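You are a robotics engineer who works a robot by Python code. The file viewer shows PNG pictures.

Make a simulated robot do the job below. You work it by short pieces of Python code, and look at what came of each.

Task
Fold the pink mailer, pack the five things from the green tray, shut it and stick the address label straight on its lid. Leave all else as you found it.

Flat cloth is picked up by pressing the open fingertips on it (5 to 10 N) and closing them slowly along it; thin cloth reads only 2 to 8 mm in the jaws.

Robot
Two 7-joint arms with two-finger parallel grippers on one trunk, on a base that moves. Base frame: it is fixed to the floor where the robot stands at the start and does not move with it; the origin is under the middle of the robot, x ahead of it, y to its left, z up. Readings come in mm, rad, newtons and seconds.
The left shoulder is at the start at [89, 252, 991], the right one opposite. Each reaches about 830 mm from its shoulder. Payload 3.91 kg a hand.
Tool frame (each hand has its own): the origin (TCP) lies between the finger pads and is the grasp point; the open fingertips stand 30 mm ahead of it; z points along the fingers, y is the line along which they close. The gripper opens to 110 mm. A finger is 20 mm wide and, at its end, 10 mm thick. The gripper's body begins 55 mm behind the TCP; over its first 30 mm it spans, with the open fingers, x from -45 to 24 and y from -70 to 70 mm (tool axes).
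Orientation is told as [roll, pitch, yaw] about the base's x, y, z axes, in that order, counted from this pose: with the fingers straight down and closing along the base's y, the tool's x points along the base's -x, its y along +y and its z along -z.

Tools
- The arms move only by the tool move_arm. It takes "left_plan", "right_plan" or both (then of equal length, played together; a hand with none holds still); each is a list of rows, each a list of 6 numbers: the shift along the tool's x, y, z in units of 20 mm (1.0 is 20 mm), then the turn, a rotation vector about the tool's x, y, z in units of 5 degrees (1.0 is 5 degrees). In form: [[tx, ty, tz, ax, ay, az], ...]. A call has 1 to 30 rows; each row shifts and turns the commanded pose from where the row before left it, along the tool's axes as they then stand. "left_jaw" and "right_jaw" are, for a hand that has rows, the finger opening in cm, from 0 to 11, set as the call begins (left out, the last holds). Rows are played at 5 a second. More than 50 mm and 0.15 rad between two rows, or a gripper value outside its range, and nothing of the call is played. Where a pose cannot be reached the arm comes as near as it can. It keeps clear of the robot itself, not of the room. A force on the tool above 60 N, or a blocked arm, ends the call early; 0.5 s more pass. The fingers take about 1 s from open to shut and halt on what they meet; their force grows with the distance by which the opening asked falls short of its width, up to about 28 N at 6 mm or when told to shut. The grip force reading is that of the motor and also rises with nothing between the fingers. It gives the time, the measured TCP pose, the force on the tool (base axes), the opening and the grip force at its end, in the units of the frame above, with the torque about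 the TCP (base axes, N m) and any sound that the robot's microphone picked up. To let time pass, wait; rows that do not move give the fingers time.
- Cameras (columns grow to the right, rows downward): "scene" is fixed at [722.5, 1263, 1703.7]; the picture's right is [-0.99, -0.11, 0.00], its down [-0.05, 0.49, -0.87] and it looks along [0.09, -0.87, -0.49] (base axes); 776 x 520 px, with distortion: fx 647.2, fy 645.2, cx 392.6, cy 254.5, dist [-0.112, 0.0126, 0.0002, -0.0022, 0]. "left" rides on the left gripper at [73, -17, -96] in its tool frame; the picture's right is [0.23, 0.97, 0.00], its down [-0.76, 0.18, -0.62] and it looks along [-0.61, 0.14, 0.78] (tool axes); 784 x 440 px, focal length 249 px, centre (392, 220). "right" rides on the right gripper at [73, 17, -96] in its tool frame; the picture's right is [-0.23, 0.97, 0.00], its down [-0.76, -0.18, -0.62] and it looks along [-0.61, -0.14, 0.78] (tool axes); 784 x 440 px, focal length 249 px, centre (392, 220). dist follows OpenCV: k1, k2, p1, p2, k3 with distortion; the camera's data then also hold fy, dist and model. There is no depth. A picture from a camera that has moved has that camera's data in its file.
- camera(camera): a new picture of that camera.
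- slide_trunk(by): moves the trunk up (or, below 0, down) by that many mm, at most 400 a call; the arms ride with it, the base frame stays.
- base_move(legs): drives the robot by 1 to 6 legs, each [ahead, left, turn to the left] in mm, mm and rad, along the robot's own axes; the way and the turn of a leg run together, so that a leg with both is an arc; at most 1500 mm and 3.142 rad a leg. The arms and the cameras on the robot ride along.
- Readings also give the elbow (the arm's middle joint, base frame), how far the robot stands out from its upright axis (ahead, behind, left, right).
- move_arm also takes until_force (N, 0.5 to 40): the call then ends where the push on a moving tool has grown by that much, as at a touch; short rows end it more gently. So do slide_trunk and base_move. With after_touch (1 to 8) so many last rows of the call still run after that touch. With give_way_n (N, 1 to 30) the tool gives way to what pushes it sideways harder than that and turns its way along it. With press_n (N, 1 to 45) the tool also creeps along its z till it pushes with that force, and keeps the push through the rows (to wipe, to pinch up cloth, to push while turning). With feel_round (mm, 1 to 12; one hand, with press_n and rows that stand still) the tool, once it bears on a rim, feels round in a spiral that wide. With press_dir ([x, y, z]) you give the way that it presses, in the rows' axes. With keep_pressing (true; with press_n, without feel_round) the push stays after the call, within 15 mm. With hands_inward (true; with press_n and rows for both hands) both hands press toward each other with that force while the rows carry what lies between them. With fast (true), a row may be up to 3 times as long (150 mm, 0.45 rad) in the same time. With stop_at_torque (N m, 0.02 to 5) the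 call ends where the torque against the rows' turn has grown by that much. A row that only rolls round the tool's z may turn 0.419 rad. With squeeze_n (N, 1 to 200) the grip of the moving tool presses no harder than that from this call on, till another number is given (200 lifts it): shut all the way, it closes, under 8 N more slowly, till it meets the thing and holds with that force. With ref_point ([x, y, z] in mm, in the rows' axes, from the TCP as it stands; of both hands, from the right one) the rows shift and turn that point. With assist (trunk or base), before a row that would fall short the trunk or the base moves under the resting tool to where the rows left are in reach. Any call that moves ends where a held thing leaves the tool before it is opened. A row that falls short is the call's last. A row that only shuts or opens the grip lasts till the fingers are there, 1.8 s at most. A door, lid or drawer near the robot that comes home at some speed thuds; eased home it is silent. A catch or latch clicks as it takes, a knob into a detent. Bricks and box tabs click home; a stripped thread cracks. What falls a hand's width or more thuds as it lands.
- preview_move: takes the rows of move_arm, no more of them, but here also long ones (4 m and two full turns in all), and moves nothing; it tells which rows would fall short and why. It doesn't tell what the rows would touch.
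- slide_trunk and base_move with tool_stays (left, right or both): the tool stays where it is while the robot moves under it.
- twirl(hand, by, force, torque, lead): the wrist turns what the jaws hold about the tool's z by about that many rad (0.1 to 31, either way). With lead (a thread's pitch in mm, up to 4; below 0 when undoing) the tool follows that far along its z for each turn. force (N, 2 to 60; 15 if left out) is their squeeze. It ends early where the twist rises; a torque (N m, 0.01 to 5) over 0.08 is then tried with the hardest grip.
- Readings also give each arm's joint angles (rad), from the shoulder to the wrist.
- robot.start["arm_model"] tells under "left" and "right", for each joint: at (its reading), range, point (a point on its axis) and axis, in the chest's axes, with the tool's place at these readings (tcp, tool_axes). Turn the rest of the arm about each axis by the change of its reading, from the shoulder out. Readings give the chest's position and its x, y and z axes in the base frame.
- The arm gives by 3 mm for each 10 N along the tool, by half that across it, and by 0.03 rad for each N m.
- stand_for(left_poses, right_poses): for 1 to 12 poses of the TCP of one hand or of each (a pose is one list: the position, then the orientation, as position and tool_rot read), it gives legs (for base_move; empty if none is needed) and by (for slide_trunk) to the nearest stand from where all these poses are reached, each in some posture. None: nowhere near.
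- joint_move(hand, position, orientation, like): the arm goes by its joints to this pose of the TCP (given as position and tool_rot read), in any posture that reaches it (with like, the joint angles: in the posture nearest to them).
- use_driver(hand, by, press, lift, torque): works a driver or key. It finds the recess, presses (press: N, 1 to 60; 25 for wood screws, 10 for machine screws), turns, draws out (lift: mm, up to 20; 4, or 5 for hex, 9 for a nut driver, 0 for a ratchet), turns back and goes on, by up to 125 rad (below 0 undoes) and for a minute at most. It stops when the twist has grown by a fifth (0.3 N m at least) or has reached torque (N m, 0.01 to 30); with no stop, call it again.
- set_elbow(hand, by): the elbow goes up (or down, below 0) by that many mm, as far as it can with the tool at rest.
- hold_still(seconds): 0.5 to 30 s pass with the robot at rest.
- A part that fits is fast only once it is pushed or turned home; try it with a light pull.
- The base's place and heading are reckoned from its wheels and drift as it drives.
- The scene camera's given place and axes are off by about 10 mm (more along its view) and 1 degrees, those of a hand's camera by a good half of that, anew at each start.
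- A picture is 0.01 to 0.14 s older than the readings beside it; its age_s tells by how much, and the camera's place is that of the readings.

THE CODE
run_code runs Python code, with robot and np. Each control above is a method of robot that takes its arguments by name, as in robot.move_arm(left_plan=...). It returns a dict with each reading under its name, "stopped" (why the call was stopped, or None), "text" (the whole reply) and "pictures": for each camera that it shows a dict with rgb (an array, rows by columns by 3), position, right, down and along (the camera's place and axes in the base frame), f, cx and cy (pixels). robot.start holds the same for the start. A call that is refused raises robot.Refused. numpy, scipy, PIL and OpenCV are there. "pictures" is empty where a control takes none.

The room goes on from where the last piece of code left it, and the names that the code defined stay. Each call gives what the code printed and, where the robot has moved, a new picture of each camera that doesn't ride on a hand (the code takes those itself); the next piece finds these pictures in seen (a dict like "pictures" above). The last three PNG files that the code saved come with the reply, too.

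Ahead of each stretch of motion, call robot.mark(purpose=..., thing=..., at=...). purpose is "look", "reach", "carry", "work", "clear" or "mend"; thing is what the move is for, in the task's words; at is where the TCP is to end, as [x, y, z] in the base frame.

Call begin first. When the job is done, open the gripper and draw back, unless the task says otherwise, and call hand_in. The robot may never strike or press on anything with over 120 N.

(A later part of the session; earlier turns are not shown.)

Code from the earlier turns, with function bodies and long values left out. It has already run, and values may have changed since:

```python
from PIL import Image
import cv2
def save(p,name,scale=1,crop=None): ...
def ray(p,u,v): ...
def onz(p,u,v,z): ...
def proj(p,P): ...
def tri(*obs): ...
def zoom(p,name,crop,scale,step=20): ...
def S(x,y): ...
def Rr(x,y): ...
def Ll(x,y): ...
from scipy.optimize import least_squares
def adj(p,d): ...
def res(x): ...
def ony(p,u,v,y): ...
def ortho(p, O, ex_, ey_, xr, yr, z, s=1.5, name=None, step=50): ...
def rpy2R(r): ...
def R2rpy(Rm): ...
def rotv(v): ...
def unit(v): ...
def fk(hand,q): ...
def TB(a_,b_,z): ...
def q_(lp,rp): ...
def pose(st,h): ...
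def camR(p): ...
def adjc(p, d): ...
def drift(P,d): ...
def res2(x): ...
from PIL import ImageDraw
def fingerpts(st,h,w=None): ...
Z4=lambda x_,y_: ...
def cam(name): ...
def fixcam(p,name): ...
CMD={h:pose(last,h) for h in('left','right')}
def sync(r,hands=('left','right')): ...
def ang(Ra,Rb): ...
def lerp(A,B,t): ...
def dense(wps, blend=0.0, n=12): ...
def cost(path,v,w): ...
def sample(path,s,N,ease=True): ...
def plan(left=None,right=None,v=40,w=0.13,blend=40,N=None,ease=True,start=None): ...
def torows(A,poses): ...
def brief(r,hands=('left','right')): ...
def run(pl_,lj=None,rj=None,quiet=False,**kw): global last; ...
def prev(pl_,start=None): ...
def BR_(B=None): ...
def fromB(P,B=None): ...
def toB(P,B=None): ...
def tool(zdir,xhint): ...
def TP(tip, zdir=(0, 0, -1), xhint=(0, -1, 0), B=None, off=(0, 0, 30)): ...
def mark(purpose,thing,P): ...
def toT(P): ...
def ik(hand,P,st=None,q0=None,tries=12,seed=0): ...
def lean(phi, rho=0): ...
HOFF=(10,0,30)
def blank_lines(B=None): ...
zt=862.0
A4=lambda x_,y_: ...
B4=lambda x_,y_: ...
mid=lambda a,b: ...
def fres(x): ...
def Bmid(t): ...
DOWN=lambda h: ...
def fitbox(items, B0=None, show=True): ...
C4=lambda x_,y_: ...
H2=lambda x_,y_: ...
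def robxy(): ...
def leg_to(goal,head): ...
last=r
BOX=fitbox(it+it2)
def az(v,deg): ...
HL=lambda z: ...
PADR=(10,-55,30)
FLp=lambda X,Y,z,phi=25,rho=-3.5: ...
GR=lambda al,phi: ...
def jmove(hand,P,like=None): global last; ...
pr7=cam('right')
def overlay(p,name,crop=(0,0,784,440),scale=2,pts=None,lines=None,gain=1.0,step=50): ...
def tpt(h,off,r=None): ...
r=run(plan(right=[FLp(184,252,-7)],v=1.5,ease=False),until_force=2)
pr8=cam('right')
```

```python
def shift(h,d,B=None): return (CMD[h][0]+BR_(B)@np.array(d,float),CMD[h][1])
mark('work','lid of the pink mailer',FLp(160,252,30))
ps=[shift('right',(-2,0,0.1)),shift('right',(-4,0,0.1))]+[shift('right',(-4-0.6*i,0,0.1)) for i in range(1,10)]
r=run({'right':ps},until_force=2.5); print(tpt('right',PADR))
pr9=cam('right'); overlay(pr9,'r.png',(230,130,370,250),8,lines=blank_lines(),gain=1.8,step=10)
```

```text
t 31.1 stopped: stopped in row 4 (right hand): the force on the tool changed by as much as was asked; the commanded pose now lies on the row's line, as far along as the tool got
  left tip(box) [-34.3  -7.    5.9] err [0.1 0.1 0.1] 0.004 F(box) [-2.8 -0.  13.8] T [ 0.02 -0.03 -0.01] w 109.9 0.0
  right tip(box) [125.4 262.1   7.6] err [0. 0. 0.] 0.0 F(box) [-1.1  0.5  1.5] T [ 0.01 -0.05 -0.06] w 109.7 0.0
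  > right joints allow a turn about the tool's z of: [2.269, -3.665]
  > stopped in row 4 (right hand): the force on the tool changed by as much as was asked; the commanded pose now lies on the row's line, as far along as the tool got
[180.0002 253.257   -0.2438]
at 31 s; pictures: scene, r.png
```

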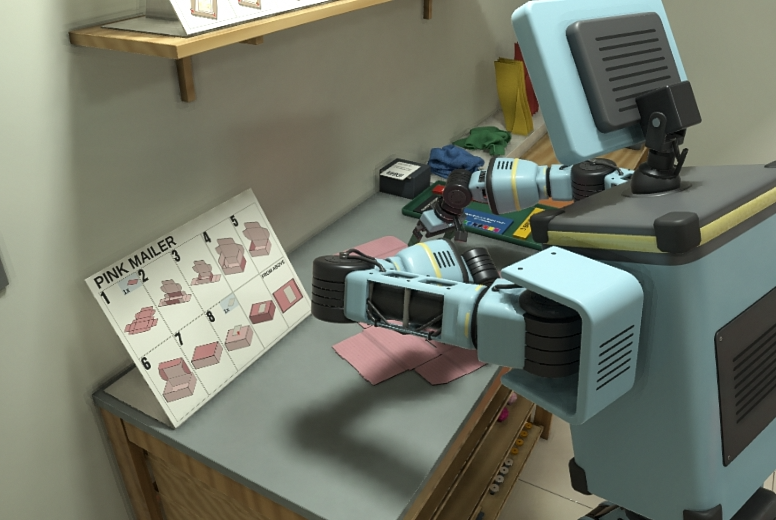

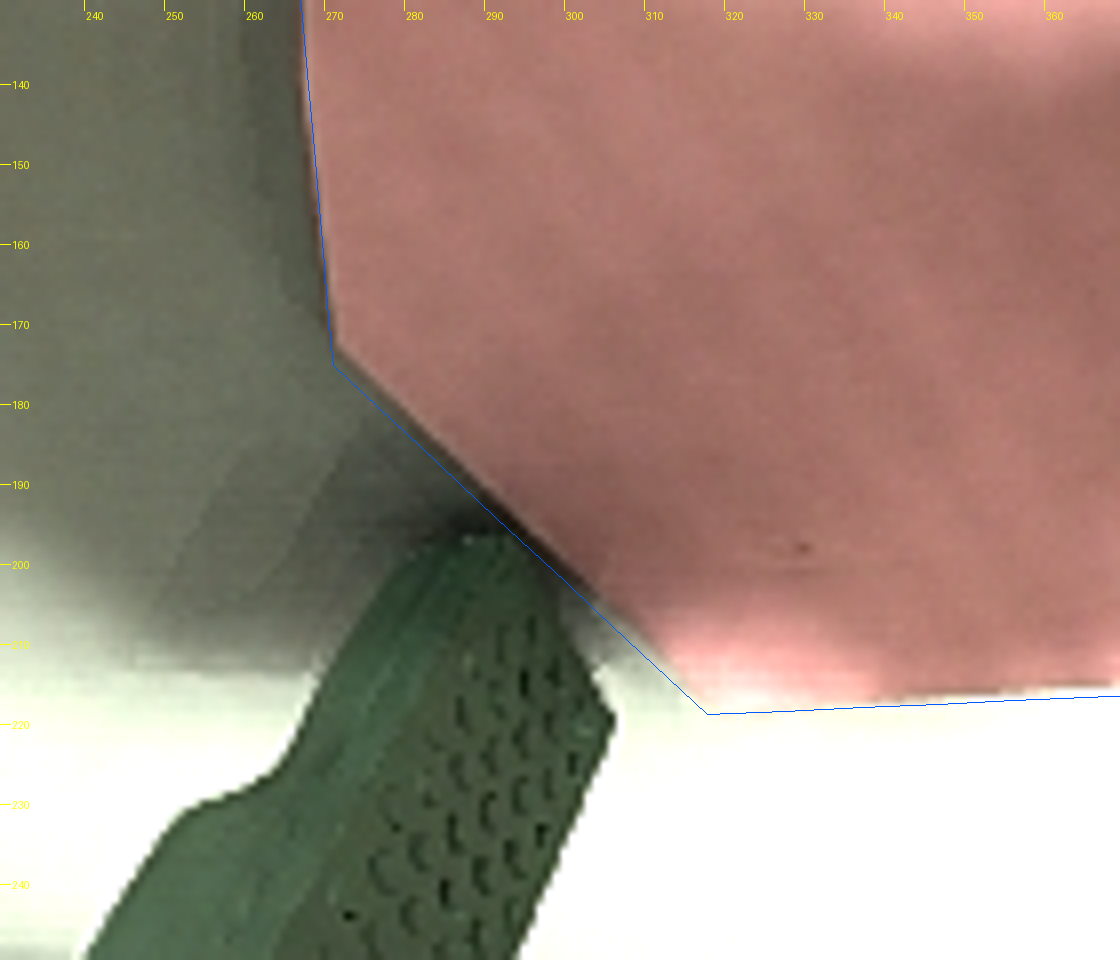

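```python
def track(pa,pb,uv,half=12):
    ga=cv2.cvtColor(pa['rgb'].astype(np.uint8),cv2.COLOR_RGB2GRAY); gb=cv2.cvtColor(pb['rgb'].astype(np.uint8),cv2.COLOR_RGB2GRAY)
    ca=(pa['rgb'][...,0].astype(float)/(pa['rgb'].sum(-1)+10.)); cb=(pb['rgb'][...,0].astype(float)/(pb['rgb'].sum(-1)+10.))
    f=lambda c_:np.clip((c_-0.28)*1400,0,255).astype(np.uint8)
    g=proj(pb,onz(pa,*uv,zt))[0]
    n,s,e=cv2.calcOpticalFlowPyrLK(f(ca),f(cb),np.float32([[uv]]),np.float32([[g]]),winSize=(2*half+1,2*half+1),maxLevel=1,flags=cv2.OPTFLOW_USE_INITIAL_FLOW)
    return n[0,0],g
for uv in [H2(556,343),H2(648,432),H2(872,484),H2(1288,396),H2(852,426)]:
    n,g=track(pr8,pr9,uv); print(np.round(uv,1),n.round(1),g.round(1),toB(onz(pr8,*uv,zt)).round(1),toB(onz(pr9,*n,zt)).round(1))
print(last['text'])
```

```text
[277.5 171. ] [271.6 171.6] [272.2 172.4] [177.6 226.2   0. ] [177.6 225.6   0. ]
[323.5 215.5] [319.2 216.5] [319.4 216.4] [177.  280.2   0. ] [177.1 280.3   0. ]
[435.5 241.5] [432.4 242.4] [432.1 241.8] [ 99.8 380.5   0. ] [ 99.6 382.3   0. ]
[643.5 197.5] [639.9 197.7] [638.  196.8] [-100.5  380.6    0. ] [-104.4  384.2    0. ]
[425.5 212.5] [421.9 213.3] [421.  212.9] [104.8 311.    0. ] [104.2 312.1   0. ]
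time_s: 31.1
left_position: [707.5, 144.7, 893.8]
left_tool_rot: [0.0, -0.53, -1.174]
left_contact_force: [2.0, 1.9, 13.8]
left_still pressing with: 15
left_ft_torque: [-0.04, 0.01, -0.01]
left_width: 109.9
left_finger_force: 0.0
left_joint angles: [1.805, 0.452, -1.857, 2.059, -2.391, 1.229, -1.674]
left_elbow: [886.0, 440.0, 1136.6]
right_position: [769.8, -167.1, 896.8]
right_tool_rot: [0.074, -0.433, -0.849]
right_contact_force: [1.1, 0.4, 1.5]
right_ft_torque: [-0.04, 0.03, -0.06]
right_width: 109.7
right_finger_force: 0.0
right_joint angles: [1.784, 0.188, -1.703, 0.785, 1.346, -0.965, 0.714]
right_elbow: [422.5, -21.9, 1135.0]
right joints allow a turn about the tool's z of: [2.269, -3.665]
trunk travel left (down, up): [-447.0, 67.0]
robot x, y, heading: [370.4, 448.0, -0.824]
stands out: [740.0, 280.0, 439.0, 357.0]
chest position: [390.4, 424.8, 1195.7]
chest axes: [[0.6364, -0.6831, -0.3583], [0.7316, 0.6818, -0.0003], [0.2445, -0.262, 0.9336]]
stopped in row 4 (right hand): the force on the tool changed by as much as was asked; the commanded pose now lies on the row's line, as far along as the tool got
at 31 s; pictures: none, as the robot has not moved
```

```python
def DIRB(h,d): return [float(t) for t in CMD[h][1].T@(BR_()@unit(d))]
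ps=[shift('right',(-0.7*min(i,2),0,0)) for i in range(1,7)]
for z in (1,2.5,4.5,7,10,13,16,19,22): ps.append(shift('right',(-1.4-0.6*(71-np.sqrt(71**2-z*z)),0,z)))
r=run({'right':ps},press_n=4,press_dir=DIRB('right',(-1,0,0))); print(tpt('right',PADR))
pr10=cam('right'); pl10=cam('left'); overlay(pr10,'r.png',lines=blank_lines()); overlay(pl10,'l.png',lines=blank_lines())
```

```text
t 34.4 stopped: None
  left tip(box) [-34.4  -6.7   5.9] err [-0.   0.3  0.1] 0.003 F(box) [-3.7 -1.9 14.1] T [ 0.01 -0.01  0.11] w 109.8 0.0
  right tip(box) [119.9 263.1  27.2] err [0. 0. 0.] 0.0 F(box) [ 3.7  2.1 -0.9] T [ 0.03 -0.1   0.11] w 110.1 0.1
  > right joints allow a turn about the tool's z of: [2.269, -3.665]
[174.569  254.1361  19.6384]
at 34 s; pictures: scene, r.png, l.png
```

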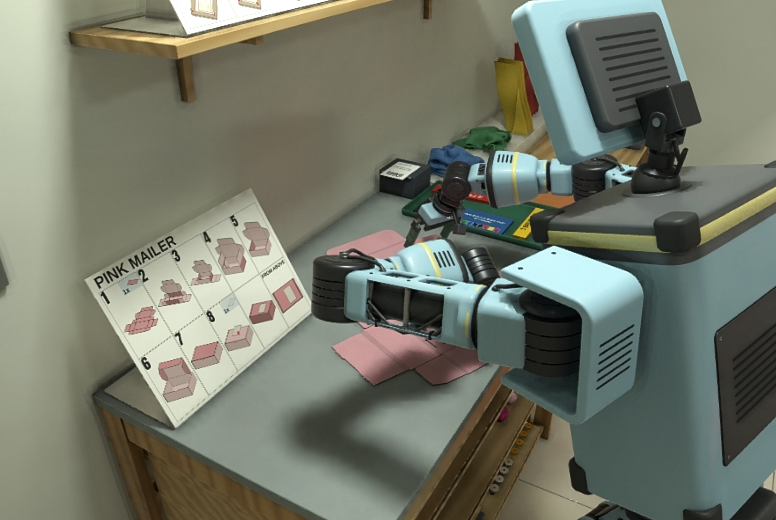

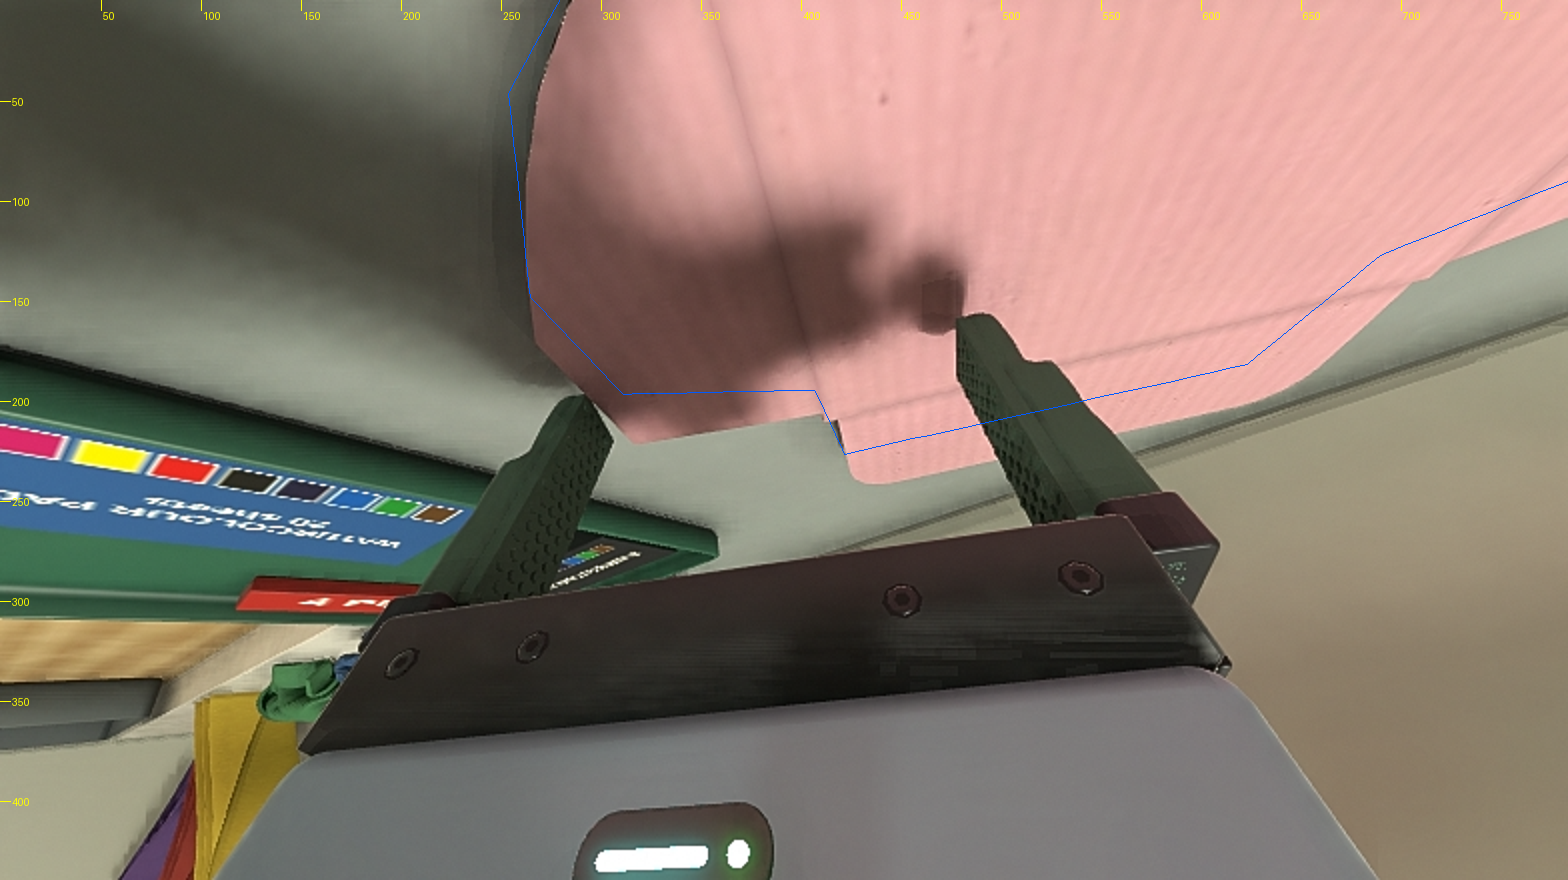

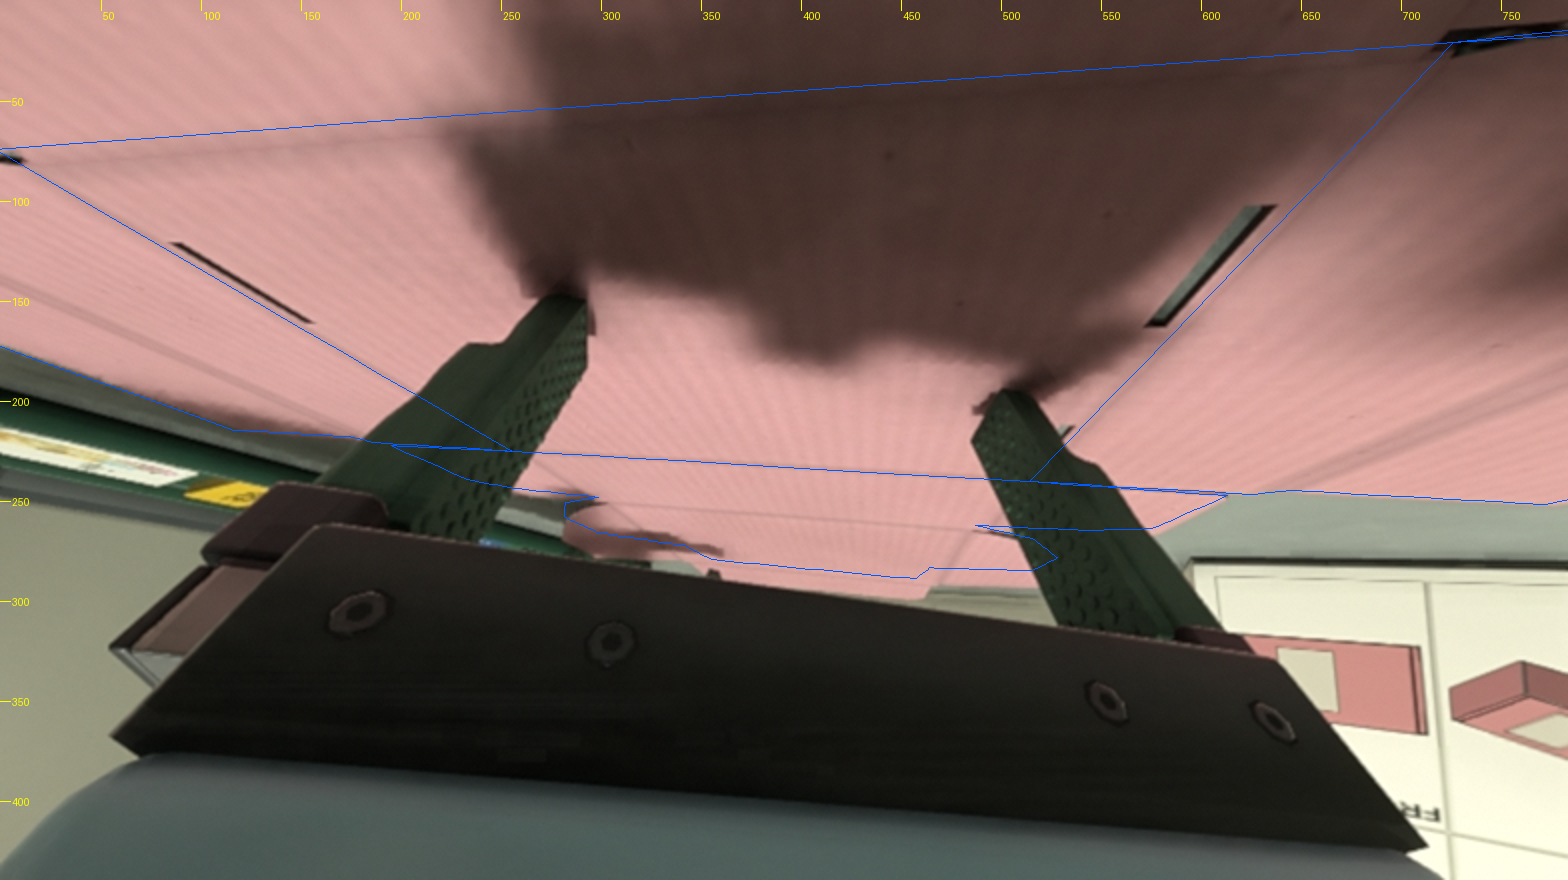

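```python
zt=862.5
# panel: (parent, hinge point, hinge axis such that + folds up)
PAN={'base':(None,None,None),'front':('base',(0,-80.5),(-1,0)),'back':('base',(0,80.5),(1,0)),'lid':('back',(0,158),(1,0)),'tuck':('lid',(0,311),(1,0))}
OUT={'base':[(-120,-80.5),(120,-80.5),(120,80.5),(-120,80.5)],'front':[(-117.5,-80.5),(117.5,-80.5),(117.5,-156),(-117.5,-156)],'back':[(-117.5,80.5),(117.5,80.5),(117.5,156),(-117.5,156)],
'lid':[(-111,158),(111,158),(111,311),(-111,311)],'tuck':[(-103,311),(103,311),(101,368),(88,381),(-88,381),(-101,368)]}
for s,n in((1,'R'),(-1,'L')):
    PAN['ef'+n]=('front',(s*117.5,0),(0,-s)); PAN['eb'+n]=('back',(s*117.5,0),(0,-s)); PAN['dust'+n]=('lid',(s*110,0),(0,-s))
    PAN['out'+n]=('base',(s*120.5,0),(0,-s)); PAN['strip'+n]=('out'+n,(s*199,0),(0,-s)); PAN['in'+n]=('strip'+n,(s*205.5,0),(0,-s))
    m=lambda L:[(s*a,b) for a,b in L]
    OUT['ef'+n]=m([(117.5,-84),(192.5,-84),(192.5,-140),(166.5,-152.5),(117.5,-152.5)]); OUT['eb'+n]=m([(117.5,84),(192.5,84),(192.5,140),(166.5,152.5),(117.5,152.5)])
    OUT['dust'+n]=m([(110,160),(135,166),(160,187),(172,206),(178,226),(178,281),(110,308)])
    OUT['out'+n]=m([(120.5,-80),(199,-80),(199,80),(120.5,80)]); OUT['strip'+n]=m([(199,-77),(205.5,-77),(205.5,77),(199,77)]); OUT['in'+n]=m([(205.5,-73),(282,-73),(282,73),(205.5,73)])
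ANG={k:0. for k in PAN}
HZ=-1.5
def panelT(name,A):
    par,hp_,ax=PAN[name]
    if par is None: return np.eye(3),np.zeros(3)
    Rp,tp_=panelT(par,A); Ri=rotv(np.array([*ax,0.])*np.radians(A[name])); h=np.array([*hp_,HZ])
    return Rp@Ri, Rp@(h-Ri@h)+tp_
def PP(name,xy,A=None,z=0):
    Rm,t=panelT(name,{**ANG,**(A or {})}); return Rm@np.array([xy[0],xy[1],xy[2] if len(xy)>2 else z],float)+t
def wire(A=None,B=None,only=None):
    return [fromB([PP(k,q,A) for q in OUT[k]+OUT[k][:1]],B) for k in (only or OUT)]
def fitang(items,free,boxfree=False,setit=True):
    # items: (picture, panel, flat xy, (u,v))
    def un(x):
        A=dict(zip(free,x)); B={'c':x[-3:-1],'h':x[-1]} if boxfree else BOX; return A,B
    def f(x):
        A,B=un(x); return np.concatenate([proj(p,fromB(PP(k,q,A),B))[0]-uv for p,k,q,uv in items])
    x0=[ANG[k] for k in free]+([*BOX['c'],BOX['h']] if boxfree else [])
    s=least_squares(f,x0,loss='soft_l1'); A,B=un(s.x)
    print({k:round(float(v),1) for k,v in A.items()},'res',s.fun.round(1))
    if boxfree: print('box moved',toB([*B['c'],zt])[:2].round(1),round(np.degrees(B['h']-BOX['h']),2))
    if setit:
        ANG.update({k:float(v) for k,v in A.items()})
        if boxfree: BOX.update(c=np.array(B['c']),h=float(B['h']))
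it=[(pr10,'dustR',(177.7,226),H2(536,341)),(pr10,'dustR',(177.7,281),H2(638,444)),(pr10,'lid',(104,311),H2(836,420)),(pr10,'lid',(-104,311),H2(1410,282)),(pr10,'tuck',(98,378),H2(858,482))]
fitang(it,['back','lid','dustR']); overlay(pr10,'r.png',lines=wire()); overlay(pl10,'l.png',(250,200,600,330),4.4,lines=wire())
```

```text
{'back': 2.4, 'lid': 2.0, 'dustR': 9.3} res [-5.   0.4 -6.  -0.3 -2.8 -1.3 -3.8  1.5  0.6  1. ]
at 34 s; pictures: r.png, l.png
```

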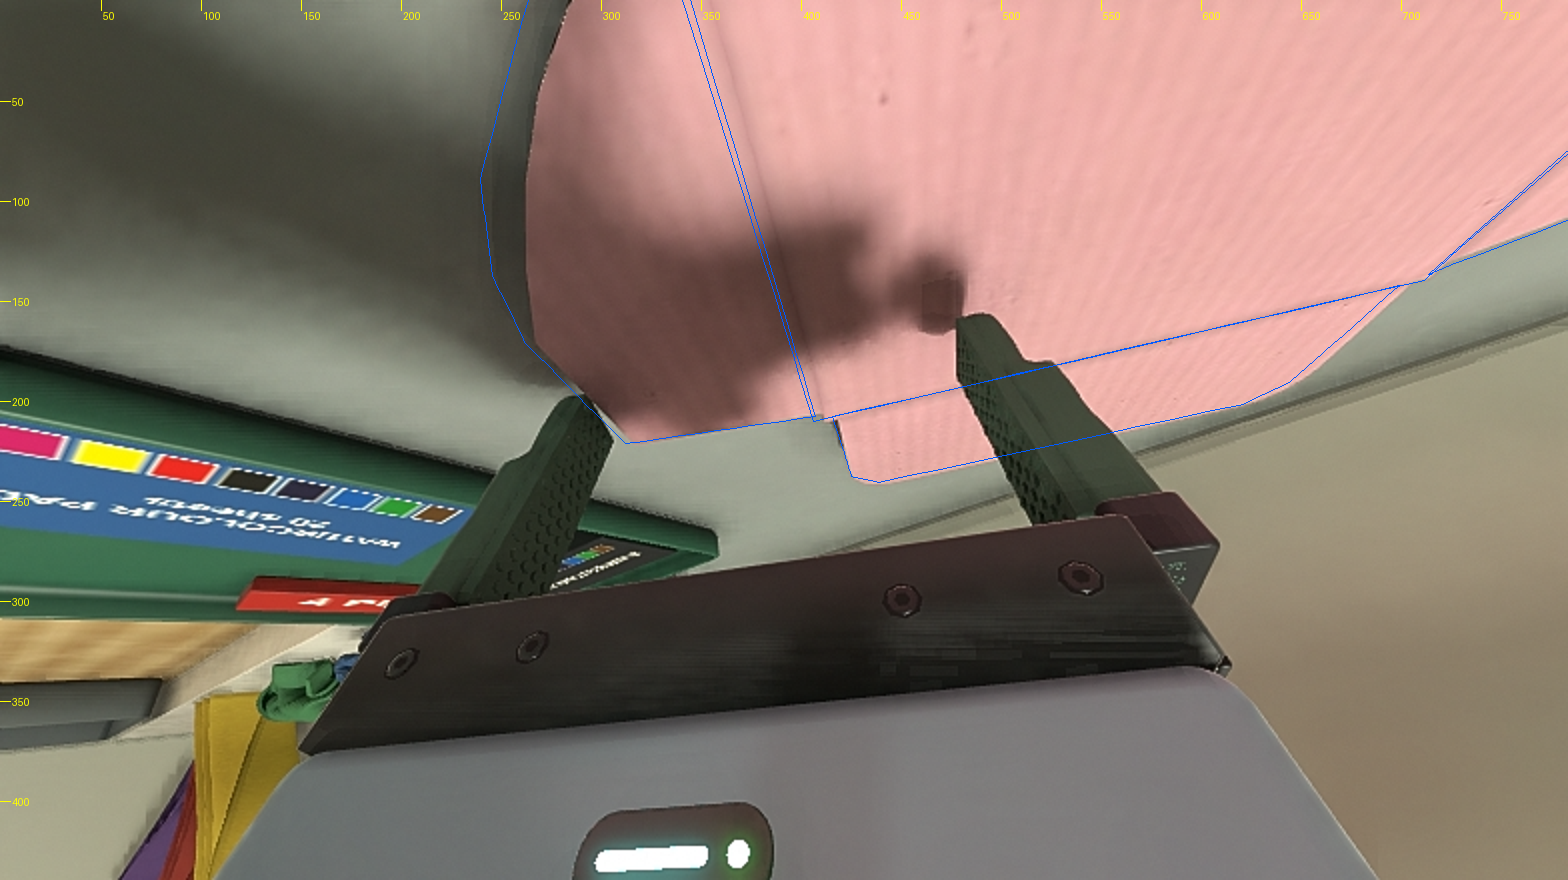

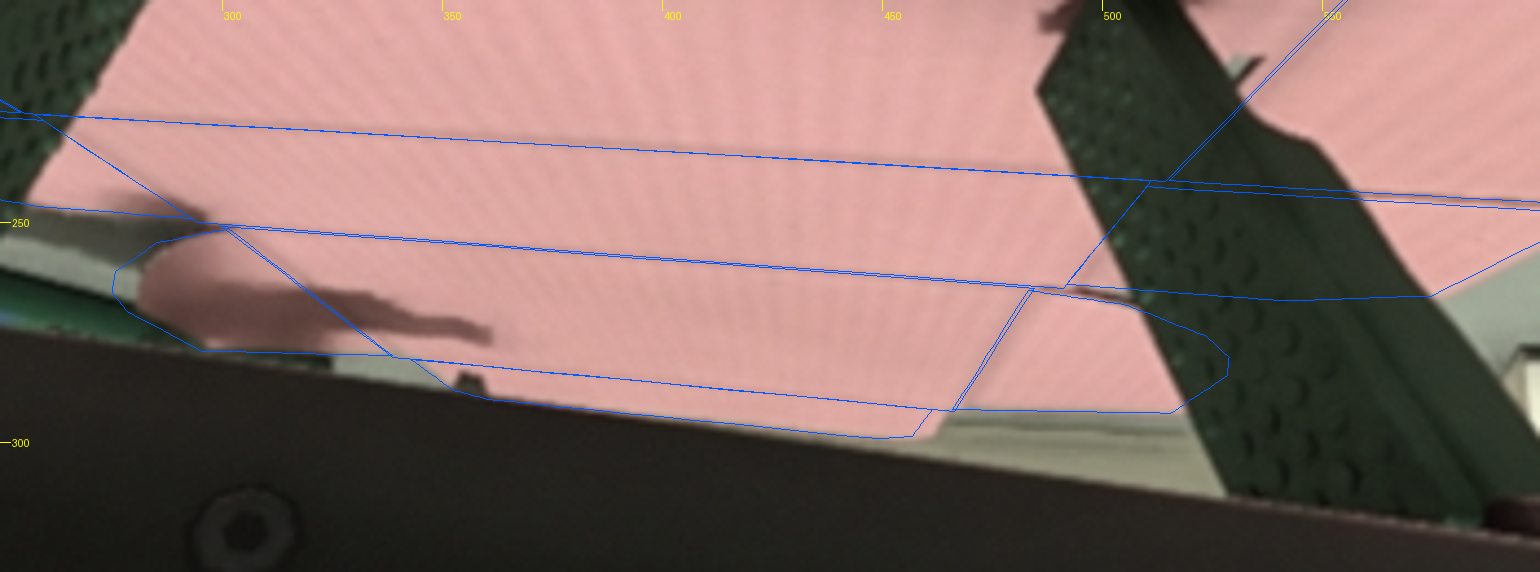

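```python
for n in 'RL':
    s=1 if n=='R' else -1
    OUT['dust'+n]=[(s*a,b) for a,b in [(109,160),(130,168),(152,188),(166,206),(177.5,226),(177.5,281),(109,308)]]; PAN['dust'+n]=('lid',(s*109,0),(0,-s))
def SP(al,X,s,w,thp,gam,off=(0,-55,30)):
    a,t,g=np.radians([al,thp,gam]); e1=np.array([1.,0,0]); e2=np.array([0,np.cos(a),np.sin(a)]); nn=np.array([0,-np.sin(a),np.cos(a)])
    d=np.cos(t)*e1+np.sin(t)*nn; z=-np.cos(g)*d+np.sin(g)*e2; x_=-np.sin(g)*d-np.cos(g)*e2
    return TP(np.array([0,80.5,HZ])+X*e1+s*e2+w*nn,z,x_,off=off)
print(tpt('right',PADR))
wpA=[SP(0,172,172,31,80,25,PADR),SP(0,166,171,42,62,27,PADR),SP(0,146,170,37,45,31,PADR),SP(0,120,168,31,30,34,PADR)]
wpB=[SP(16,104,170,-2,24,32),SP(30,99,165,-2,20,25),SP(50,98,150,-2,17,10),SP(70,98,135,-2,15,-5),SP(90,98,125,-2,15,-15),SP(112,98,120,-2,15,-22)]
prev(plan(right=wpA+wpB,v=12,w=0.09,blend=8))
for P in wpA+wpB: print(toB(P[0]).round(0),toB(P[0]-190*P[1][:,2]).round(0),toB(P[0]+P[1]@np.array([73,17,-96])).round(0))
```

```text
[174.569  254.1361  19.1384]
38 rows: every row is in reach
[123. 249.  70.] [153. 169. 240.] [116. 142. 128.]
[132. 247.  94.] [212. 161. 243.] [142. 138. 148.]
[129. 244.  96.] [244. 146. 211.] [149. 132. 140.]
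[119. 240.  92.] [255. 134. 171.] [144. 126. 126.]
[105. 212.  97.] [252.  98. 133.] [137.  95.  98.]
[106. 183. 126.] [268.  84. 137.] [153.  73. 103.]
[110. 128. 147.] [289.  65. 157.] [183.  40. 105.]
[113.  72. 148.] [295.  32. 180.] [207.  10. 102.]
[112.  22. 131.] [289. -26. 180.] [215. -23.  86.]
[111. -23.  98.] [281. -92. 147.] [219. -54.  51.]
at 34 s; pictures: scene
```

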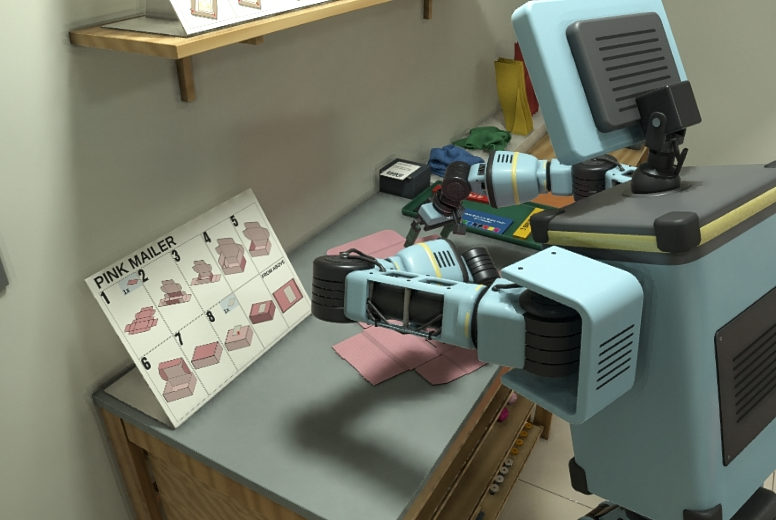

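```python
mark('work','back wall of the pink mailer',wpB[-1])
r=run(plan(right=wpA+wpB[:2],v=8,w=0.08,blend=8)); print(tpt('right',(0,-55,30)))
pr11=cam('right'); pl11=cam('left'); ANG.update(back=25,lid=10,dustR=25); overlay(pr11,'r.png',lines=wire()); overlay(pl11,'l.png',lines=wire())
```

```text
t 40.2 stopped: None
  left tip(box) [-34.5  -6.5   5.4] err [-0.1  0.5  0.1] 0.004 F(box) [-1.9 -1.3 14.4] T [ 0.04 -0.01  0.18] w 109.9 0.1
  right tip(box) [ 79.7 197.8 124.2] err [-0.5 -0.8  0.1] 0.005 F(box) [-0.6  0.7  0.5] T [-0.02 -0.01 -0.02] w 110.1 0.0
  > right joints allow a turn about the tool's z of: [3.665, -2.793]
[ 98.3616 223.648   79.3851]
at 40 s; pictures: scene, r.png, l.png
```

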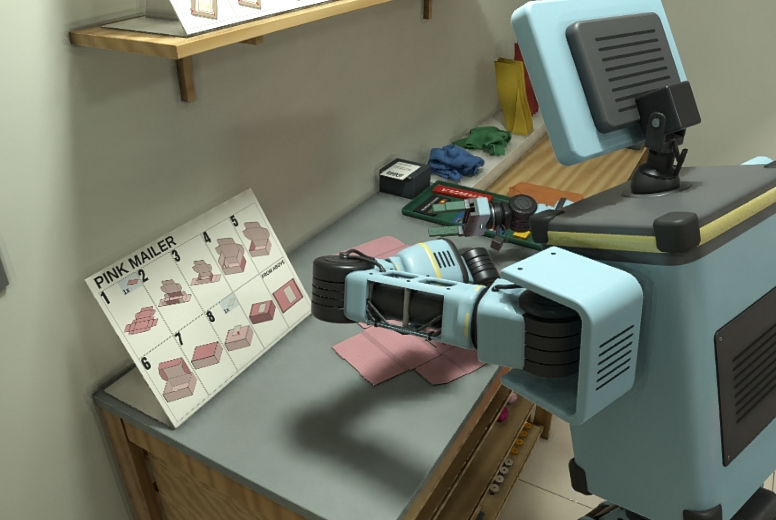

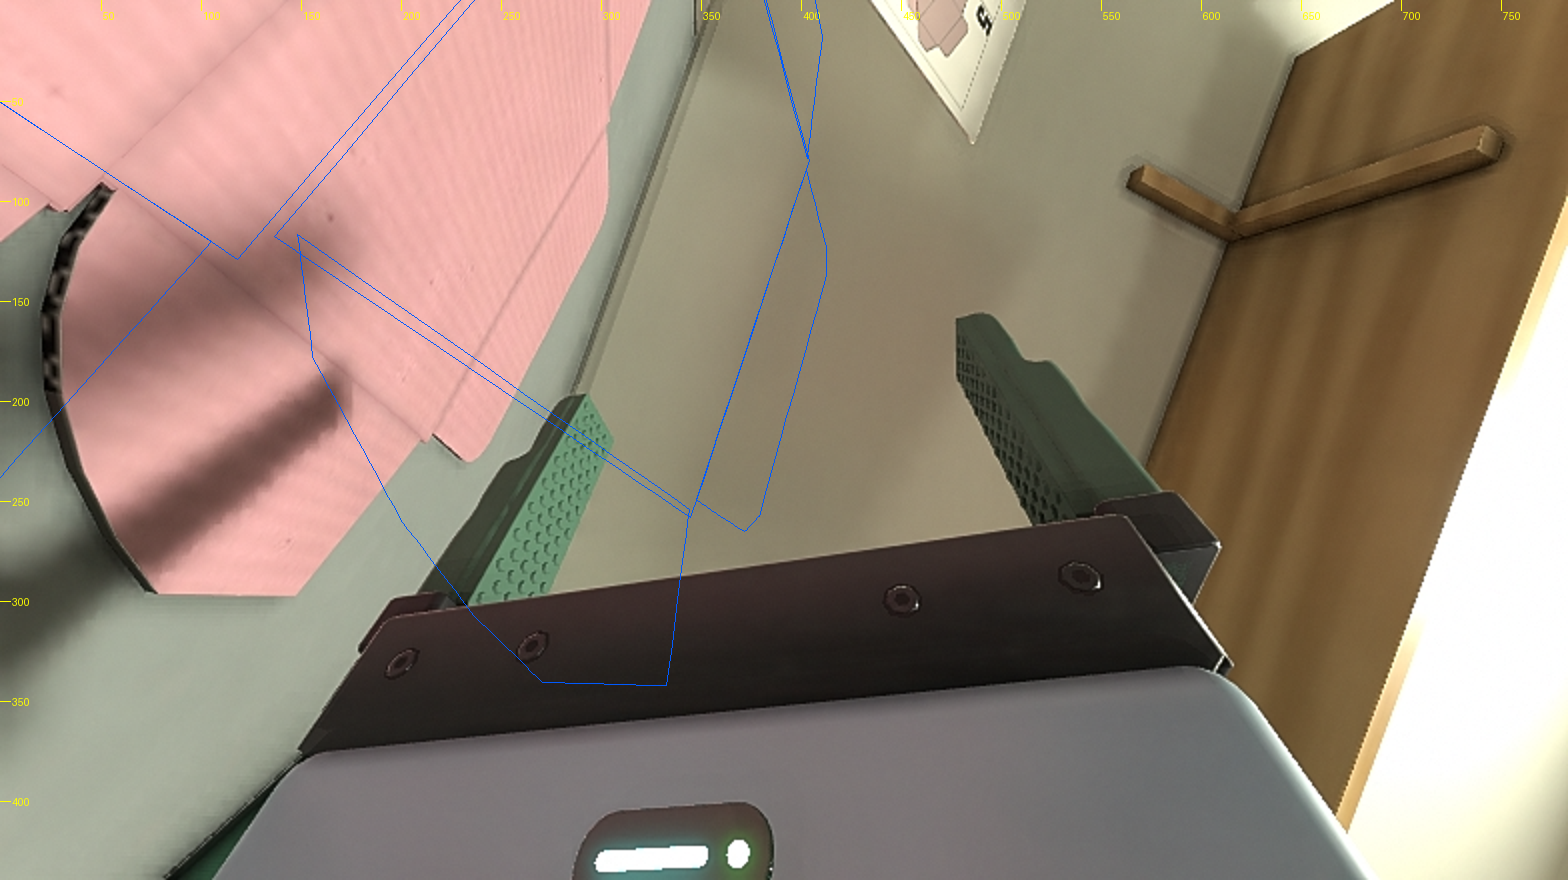

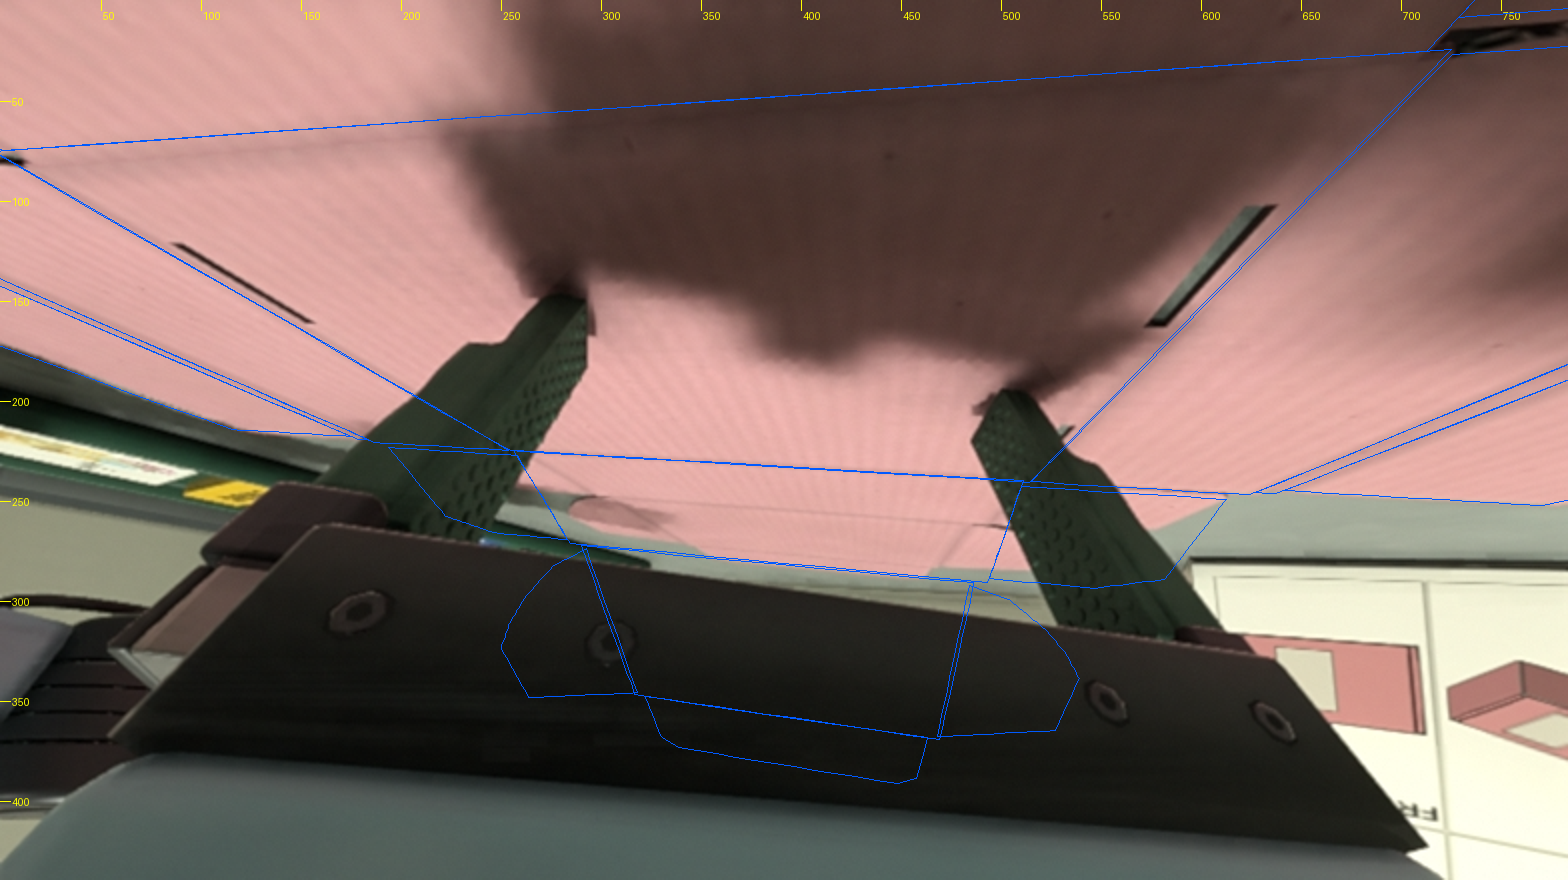

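```python
ANG.update(back=0,lid=0,dustR=5)
it=[(pr11,'dustR',(177.5,226),H2(157,593)),(pr11,'dustR',(177.5,281),H2(296,597)),(pr11,'lid',(103,311),H2(433,433)),(pr11,'lid',(109,160),H2(116,190)),(pr11,'lid',(-103,311),H2(609,125)),
(pl11,'base',(115,-58.5),H2(176,243)),(pl11,'base',(115,-26),H2(309,322)),(pl11,'base',(-115,-58.5),H2(1260,205)),(pl11,'base',(-115,-26),H2(1156,326))]
fitang(it,['dustR','back'],boxfree=True); overlay(pr11,'r.png',lines=wire())
print(last['text'])
```

```text
{'dustR': -0.1, 'back': -0.0} res [ 1.  -0.3 -1.2 -1.2  0.1 -1.6  0.8  0.8 -1.9  1.5 -7.2 -1.8 -4.3 -0.3  0.9  0.9 -1.   1.1]
box moved [-0.1  0.8] 0.26
time_s: 40.2
left_position: [707.9, 144.5, 893.8]
left_tool_rot: [0.0, -0.532, -1.168]
left_contact_force: [0.5, 2.3, 14.4]
left_still pressing with: 15
left_ft_torque: [-0.03, -0.02, 0.18]
left_width: 109.9
left_finger_force: 0.1
left_joint angles: [1.805, 0.45, -1.855, 2.061, -2.391, 1.234, -1.669]
left_elbow: [887.0, 437.7, 1136.9]
right_position: [740.0, -102.8, 988.3]
right_tool_rot: [1.506, -0.615, -1.334]
right_contact_force: [0.9, -0.1, 0.5]
right_ft_torque: [0.01, 0.02, -0.02]
right_width: 110.1
right_finger_force: 0.0
right_joint angles: [1.115, 0.485, -0.723, 1.335, 2.061, -0.565, -0.293]
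right_elbow: [271.8, -16.8, 980.8]
right joints allow a turn about the tool's z of: [3.665, -2.793]
trunk travel left (down, up): [-447.0, 67.0]
robot x, y, heading: [370.4, 448.0, -0.824]
stands out: [705.0, 280.0, 438.0, 470.0]
chest position: [393.0, 424.1, 1195.5]
chest axes: [[0.636, -0.6827, -0.3597], [0.7316, 0.6817, -0.0002], [0.2453, -0.263, 0.9331]]
at 40 s; pictures: r.png
```

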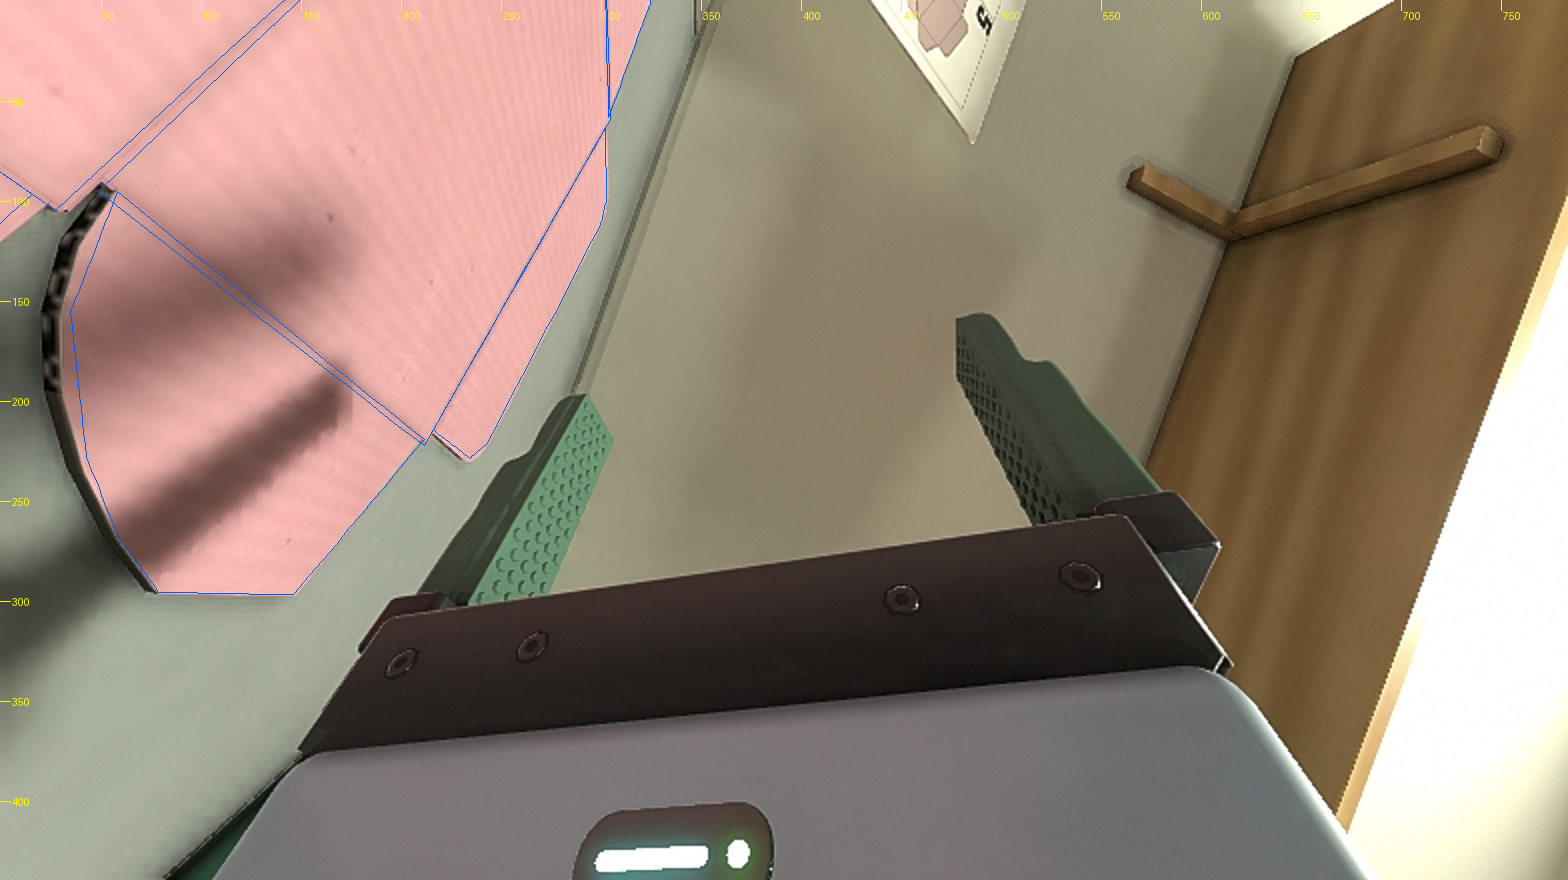

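```python
mark('mend','lid of the pink mailer',FLp(181,250,-2,25,-3))
r=run({'left':[CMD['left']]*3},press_n=25,press_dir=DOWN('left'),keep_pressing=True,quiet=True)
r=run(plan(right=[FLp(170,240,55,28,-25),FLp(182,250,22,25,-3),FLp(181.5,250,3,25,-3)],v=25,w=0.13,blend=20)); print(tpt('right',PADR))
r=run(plan(right=[FLp(181.5,250,-7,25,-3)],v=1.2,ease=False),until_force=1.8); print(tpt('right',PADR))
pr12=cam('right'); overlay(pr12,'r.png',(230,130,370,250),8,lines=wire(),gain=1.8,step=10)
```

```text
t 43.9 stopped: None
  left tip(box) [-34.5  -7.3   5.4] err [0. 0. 0.] 0.003 F(box) [-2.1 -2.  25.3] T [ 0.08 -0.03  0.15] w 109.9 0.1
  right tip(box) [125.4 256.9  10.3] err [-1.1 -2.3 -0.1] 0.011 F(box) [-0.7 -0.   0.3] T [-0.05  0.01  0.  ] w 110.1 0.1
  > right joints allow a turn about the tool's z of: [2.269, -3.665]
[180.0433 247.923    2.3349]
t 45.8 stopped: stopped in row 7 (right hand): the force on the tool changed by as much as was asked; the commanded pose now lies on the row's line, as far along as the tool got
  left tip(box) [-34.4  -7.3   5.4] err [ 0.1 -0.1  0. ] 0.003 F(box) [-2.1 -1.1 25.1] T [ 0.09 -0.04  0.17] w 109.9 0.0
  right tip(box) [125.9 256.8   5.8] err [0. 0. 0.] 0.0 F(box) [-0.4  0.6 -1.4] T [ 0.01 -0.01  0.01] w 110.1 0.0
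  > right joints allow a turn about the tool's z of: [2.269, -3.665]
  > stopped in row 7 (right hand): the force on the tool changed by as much as was asked; the commanded pose now lies on the row's line, as far along as the tool got
[180.5402 247.868   -2.1651]
at 46 s; pictures: scene, r.png
```

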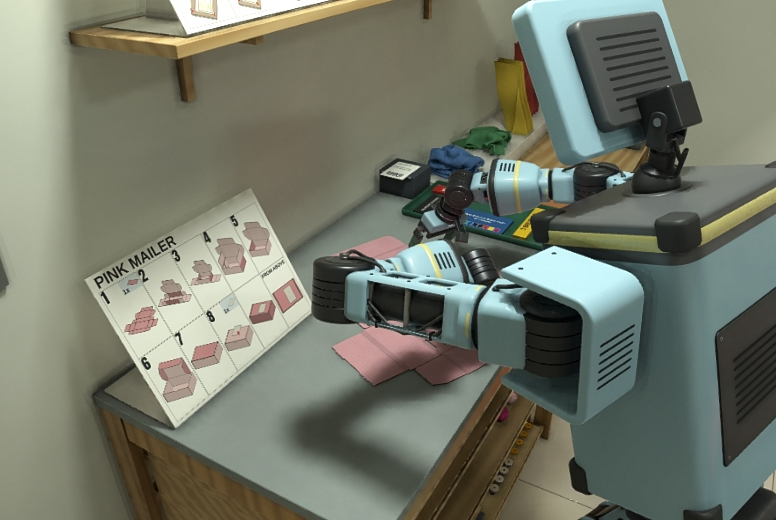

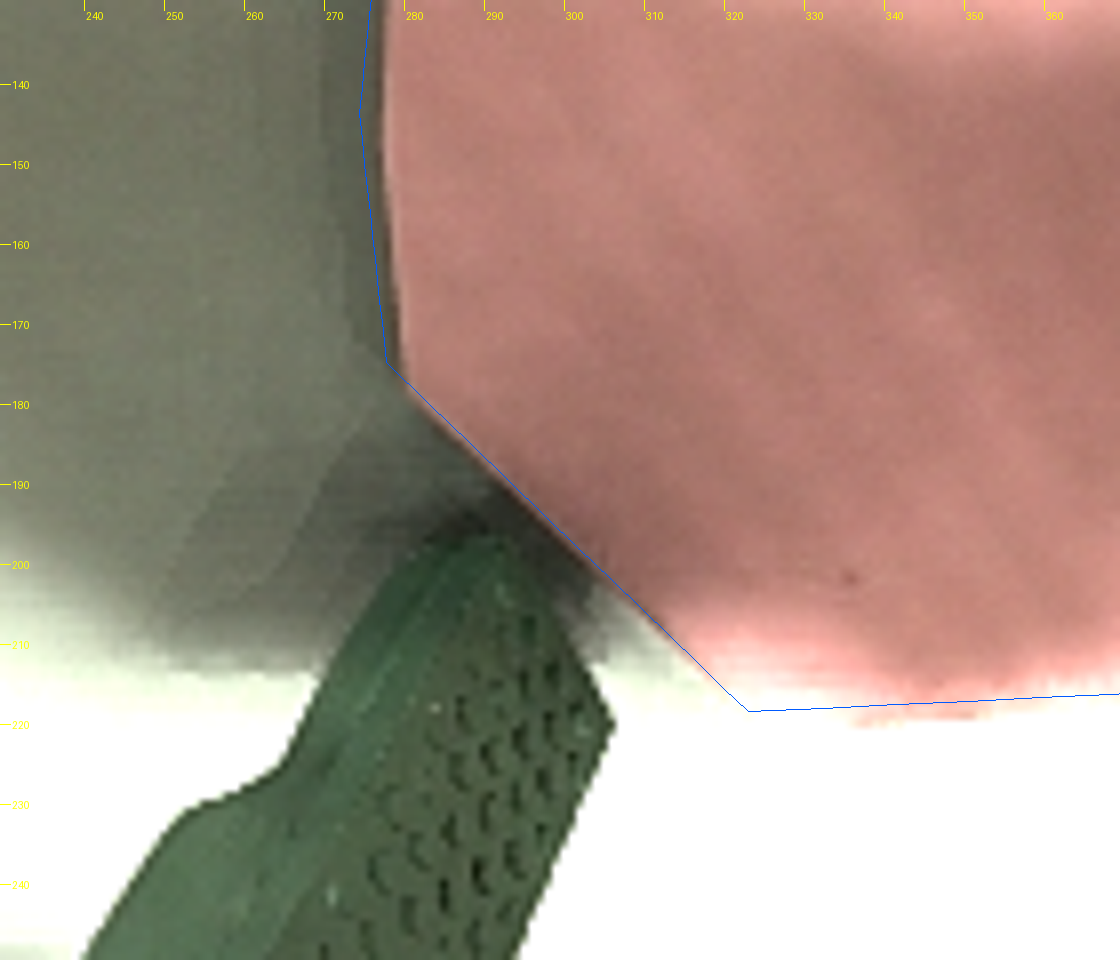

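```python
mark('work','lid of the pink mailer',FLp(151,250,50))
ps=[shift('right',(-d,0,-0.5)) for d in (1,2,2.5,2.8,2.8,2.8)]
for psi,h in [(0.8,0),(2,0.5),(4,1.5),(6.5,2.5),(9,3.5),(12,4),(15,4),(18,4),(21,3.5),(24,3),(27,2),(30,1),(33,0.5),(36,0),(39,0),(42,0),(45,0),(48,0),(50,0)]:
    a=np.radians(psi); ps.append(shift('right',(-2.8-68*(1-np.cos(a)),0,-0.5+68*np.sin(a)+h)))
r=run({'right':ps},press_n=5.5,press_dir=DIRB('right',(-1,0,0))); print(tpt('right',PADR))
ANG.update(dustR=50)
pr13=cam('right'); overlay(pr13,'r.png',lines=wire())
```

```text
t 51.2 stopped: None
  left tip(box) [-35.1  -6.5   4.4] err [-0.4  0.7 -1. ] 0.01 F(box) [-3.6 -1.  26.2] T [ 0.09 -0.05  0.31] w 109.9 0.0
  right tip(box) [100.1 258.1  56.4] err [0. 0. 0.] 0.0 F(box) [ 3.4  0.4 -0.5] T [ 0.04 -0.05  0.02] w 110.1 0.0
  > right joints allow a turn about the tool's z of: [2.269, -3.665]
[154.7727 249.0351  48.7849]
at 51 s; pictures: scene, r.png
```

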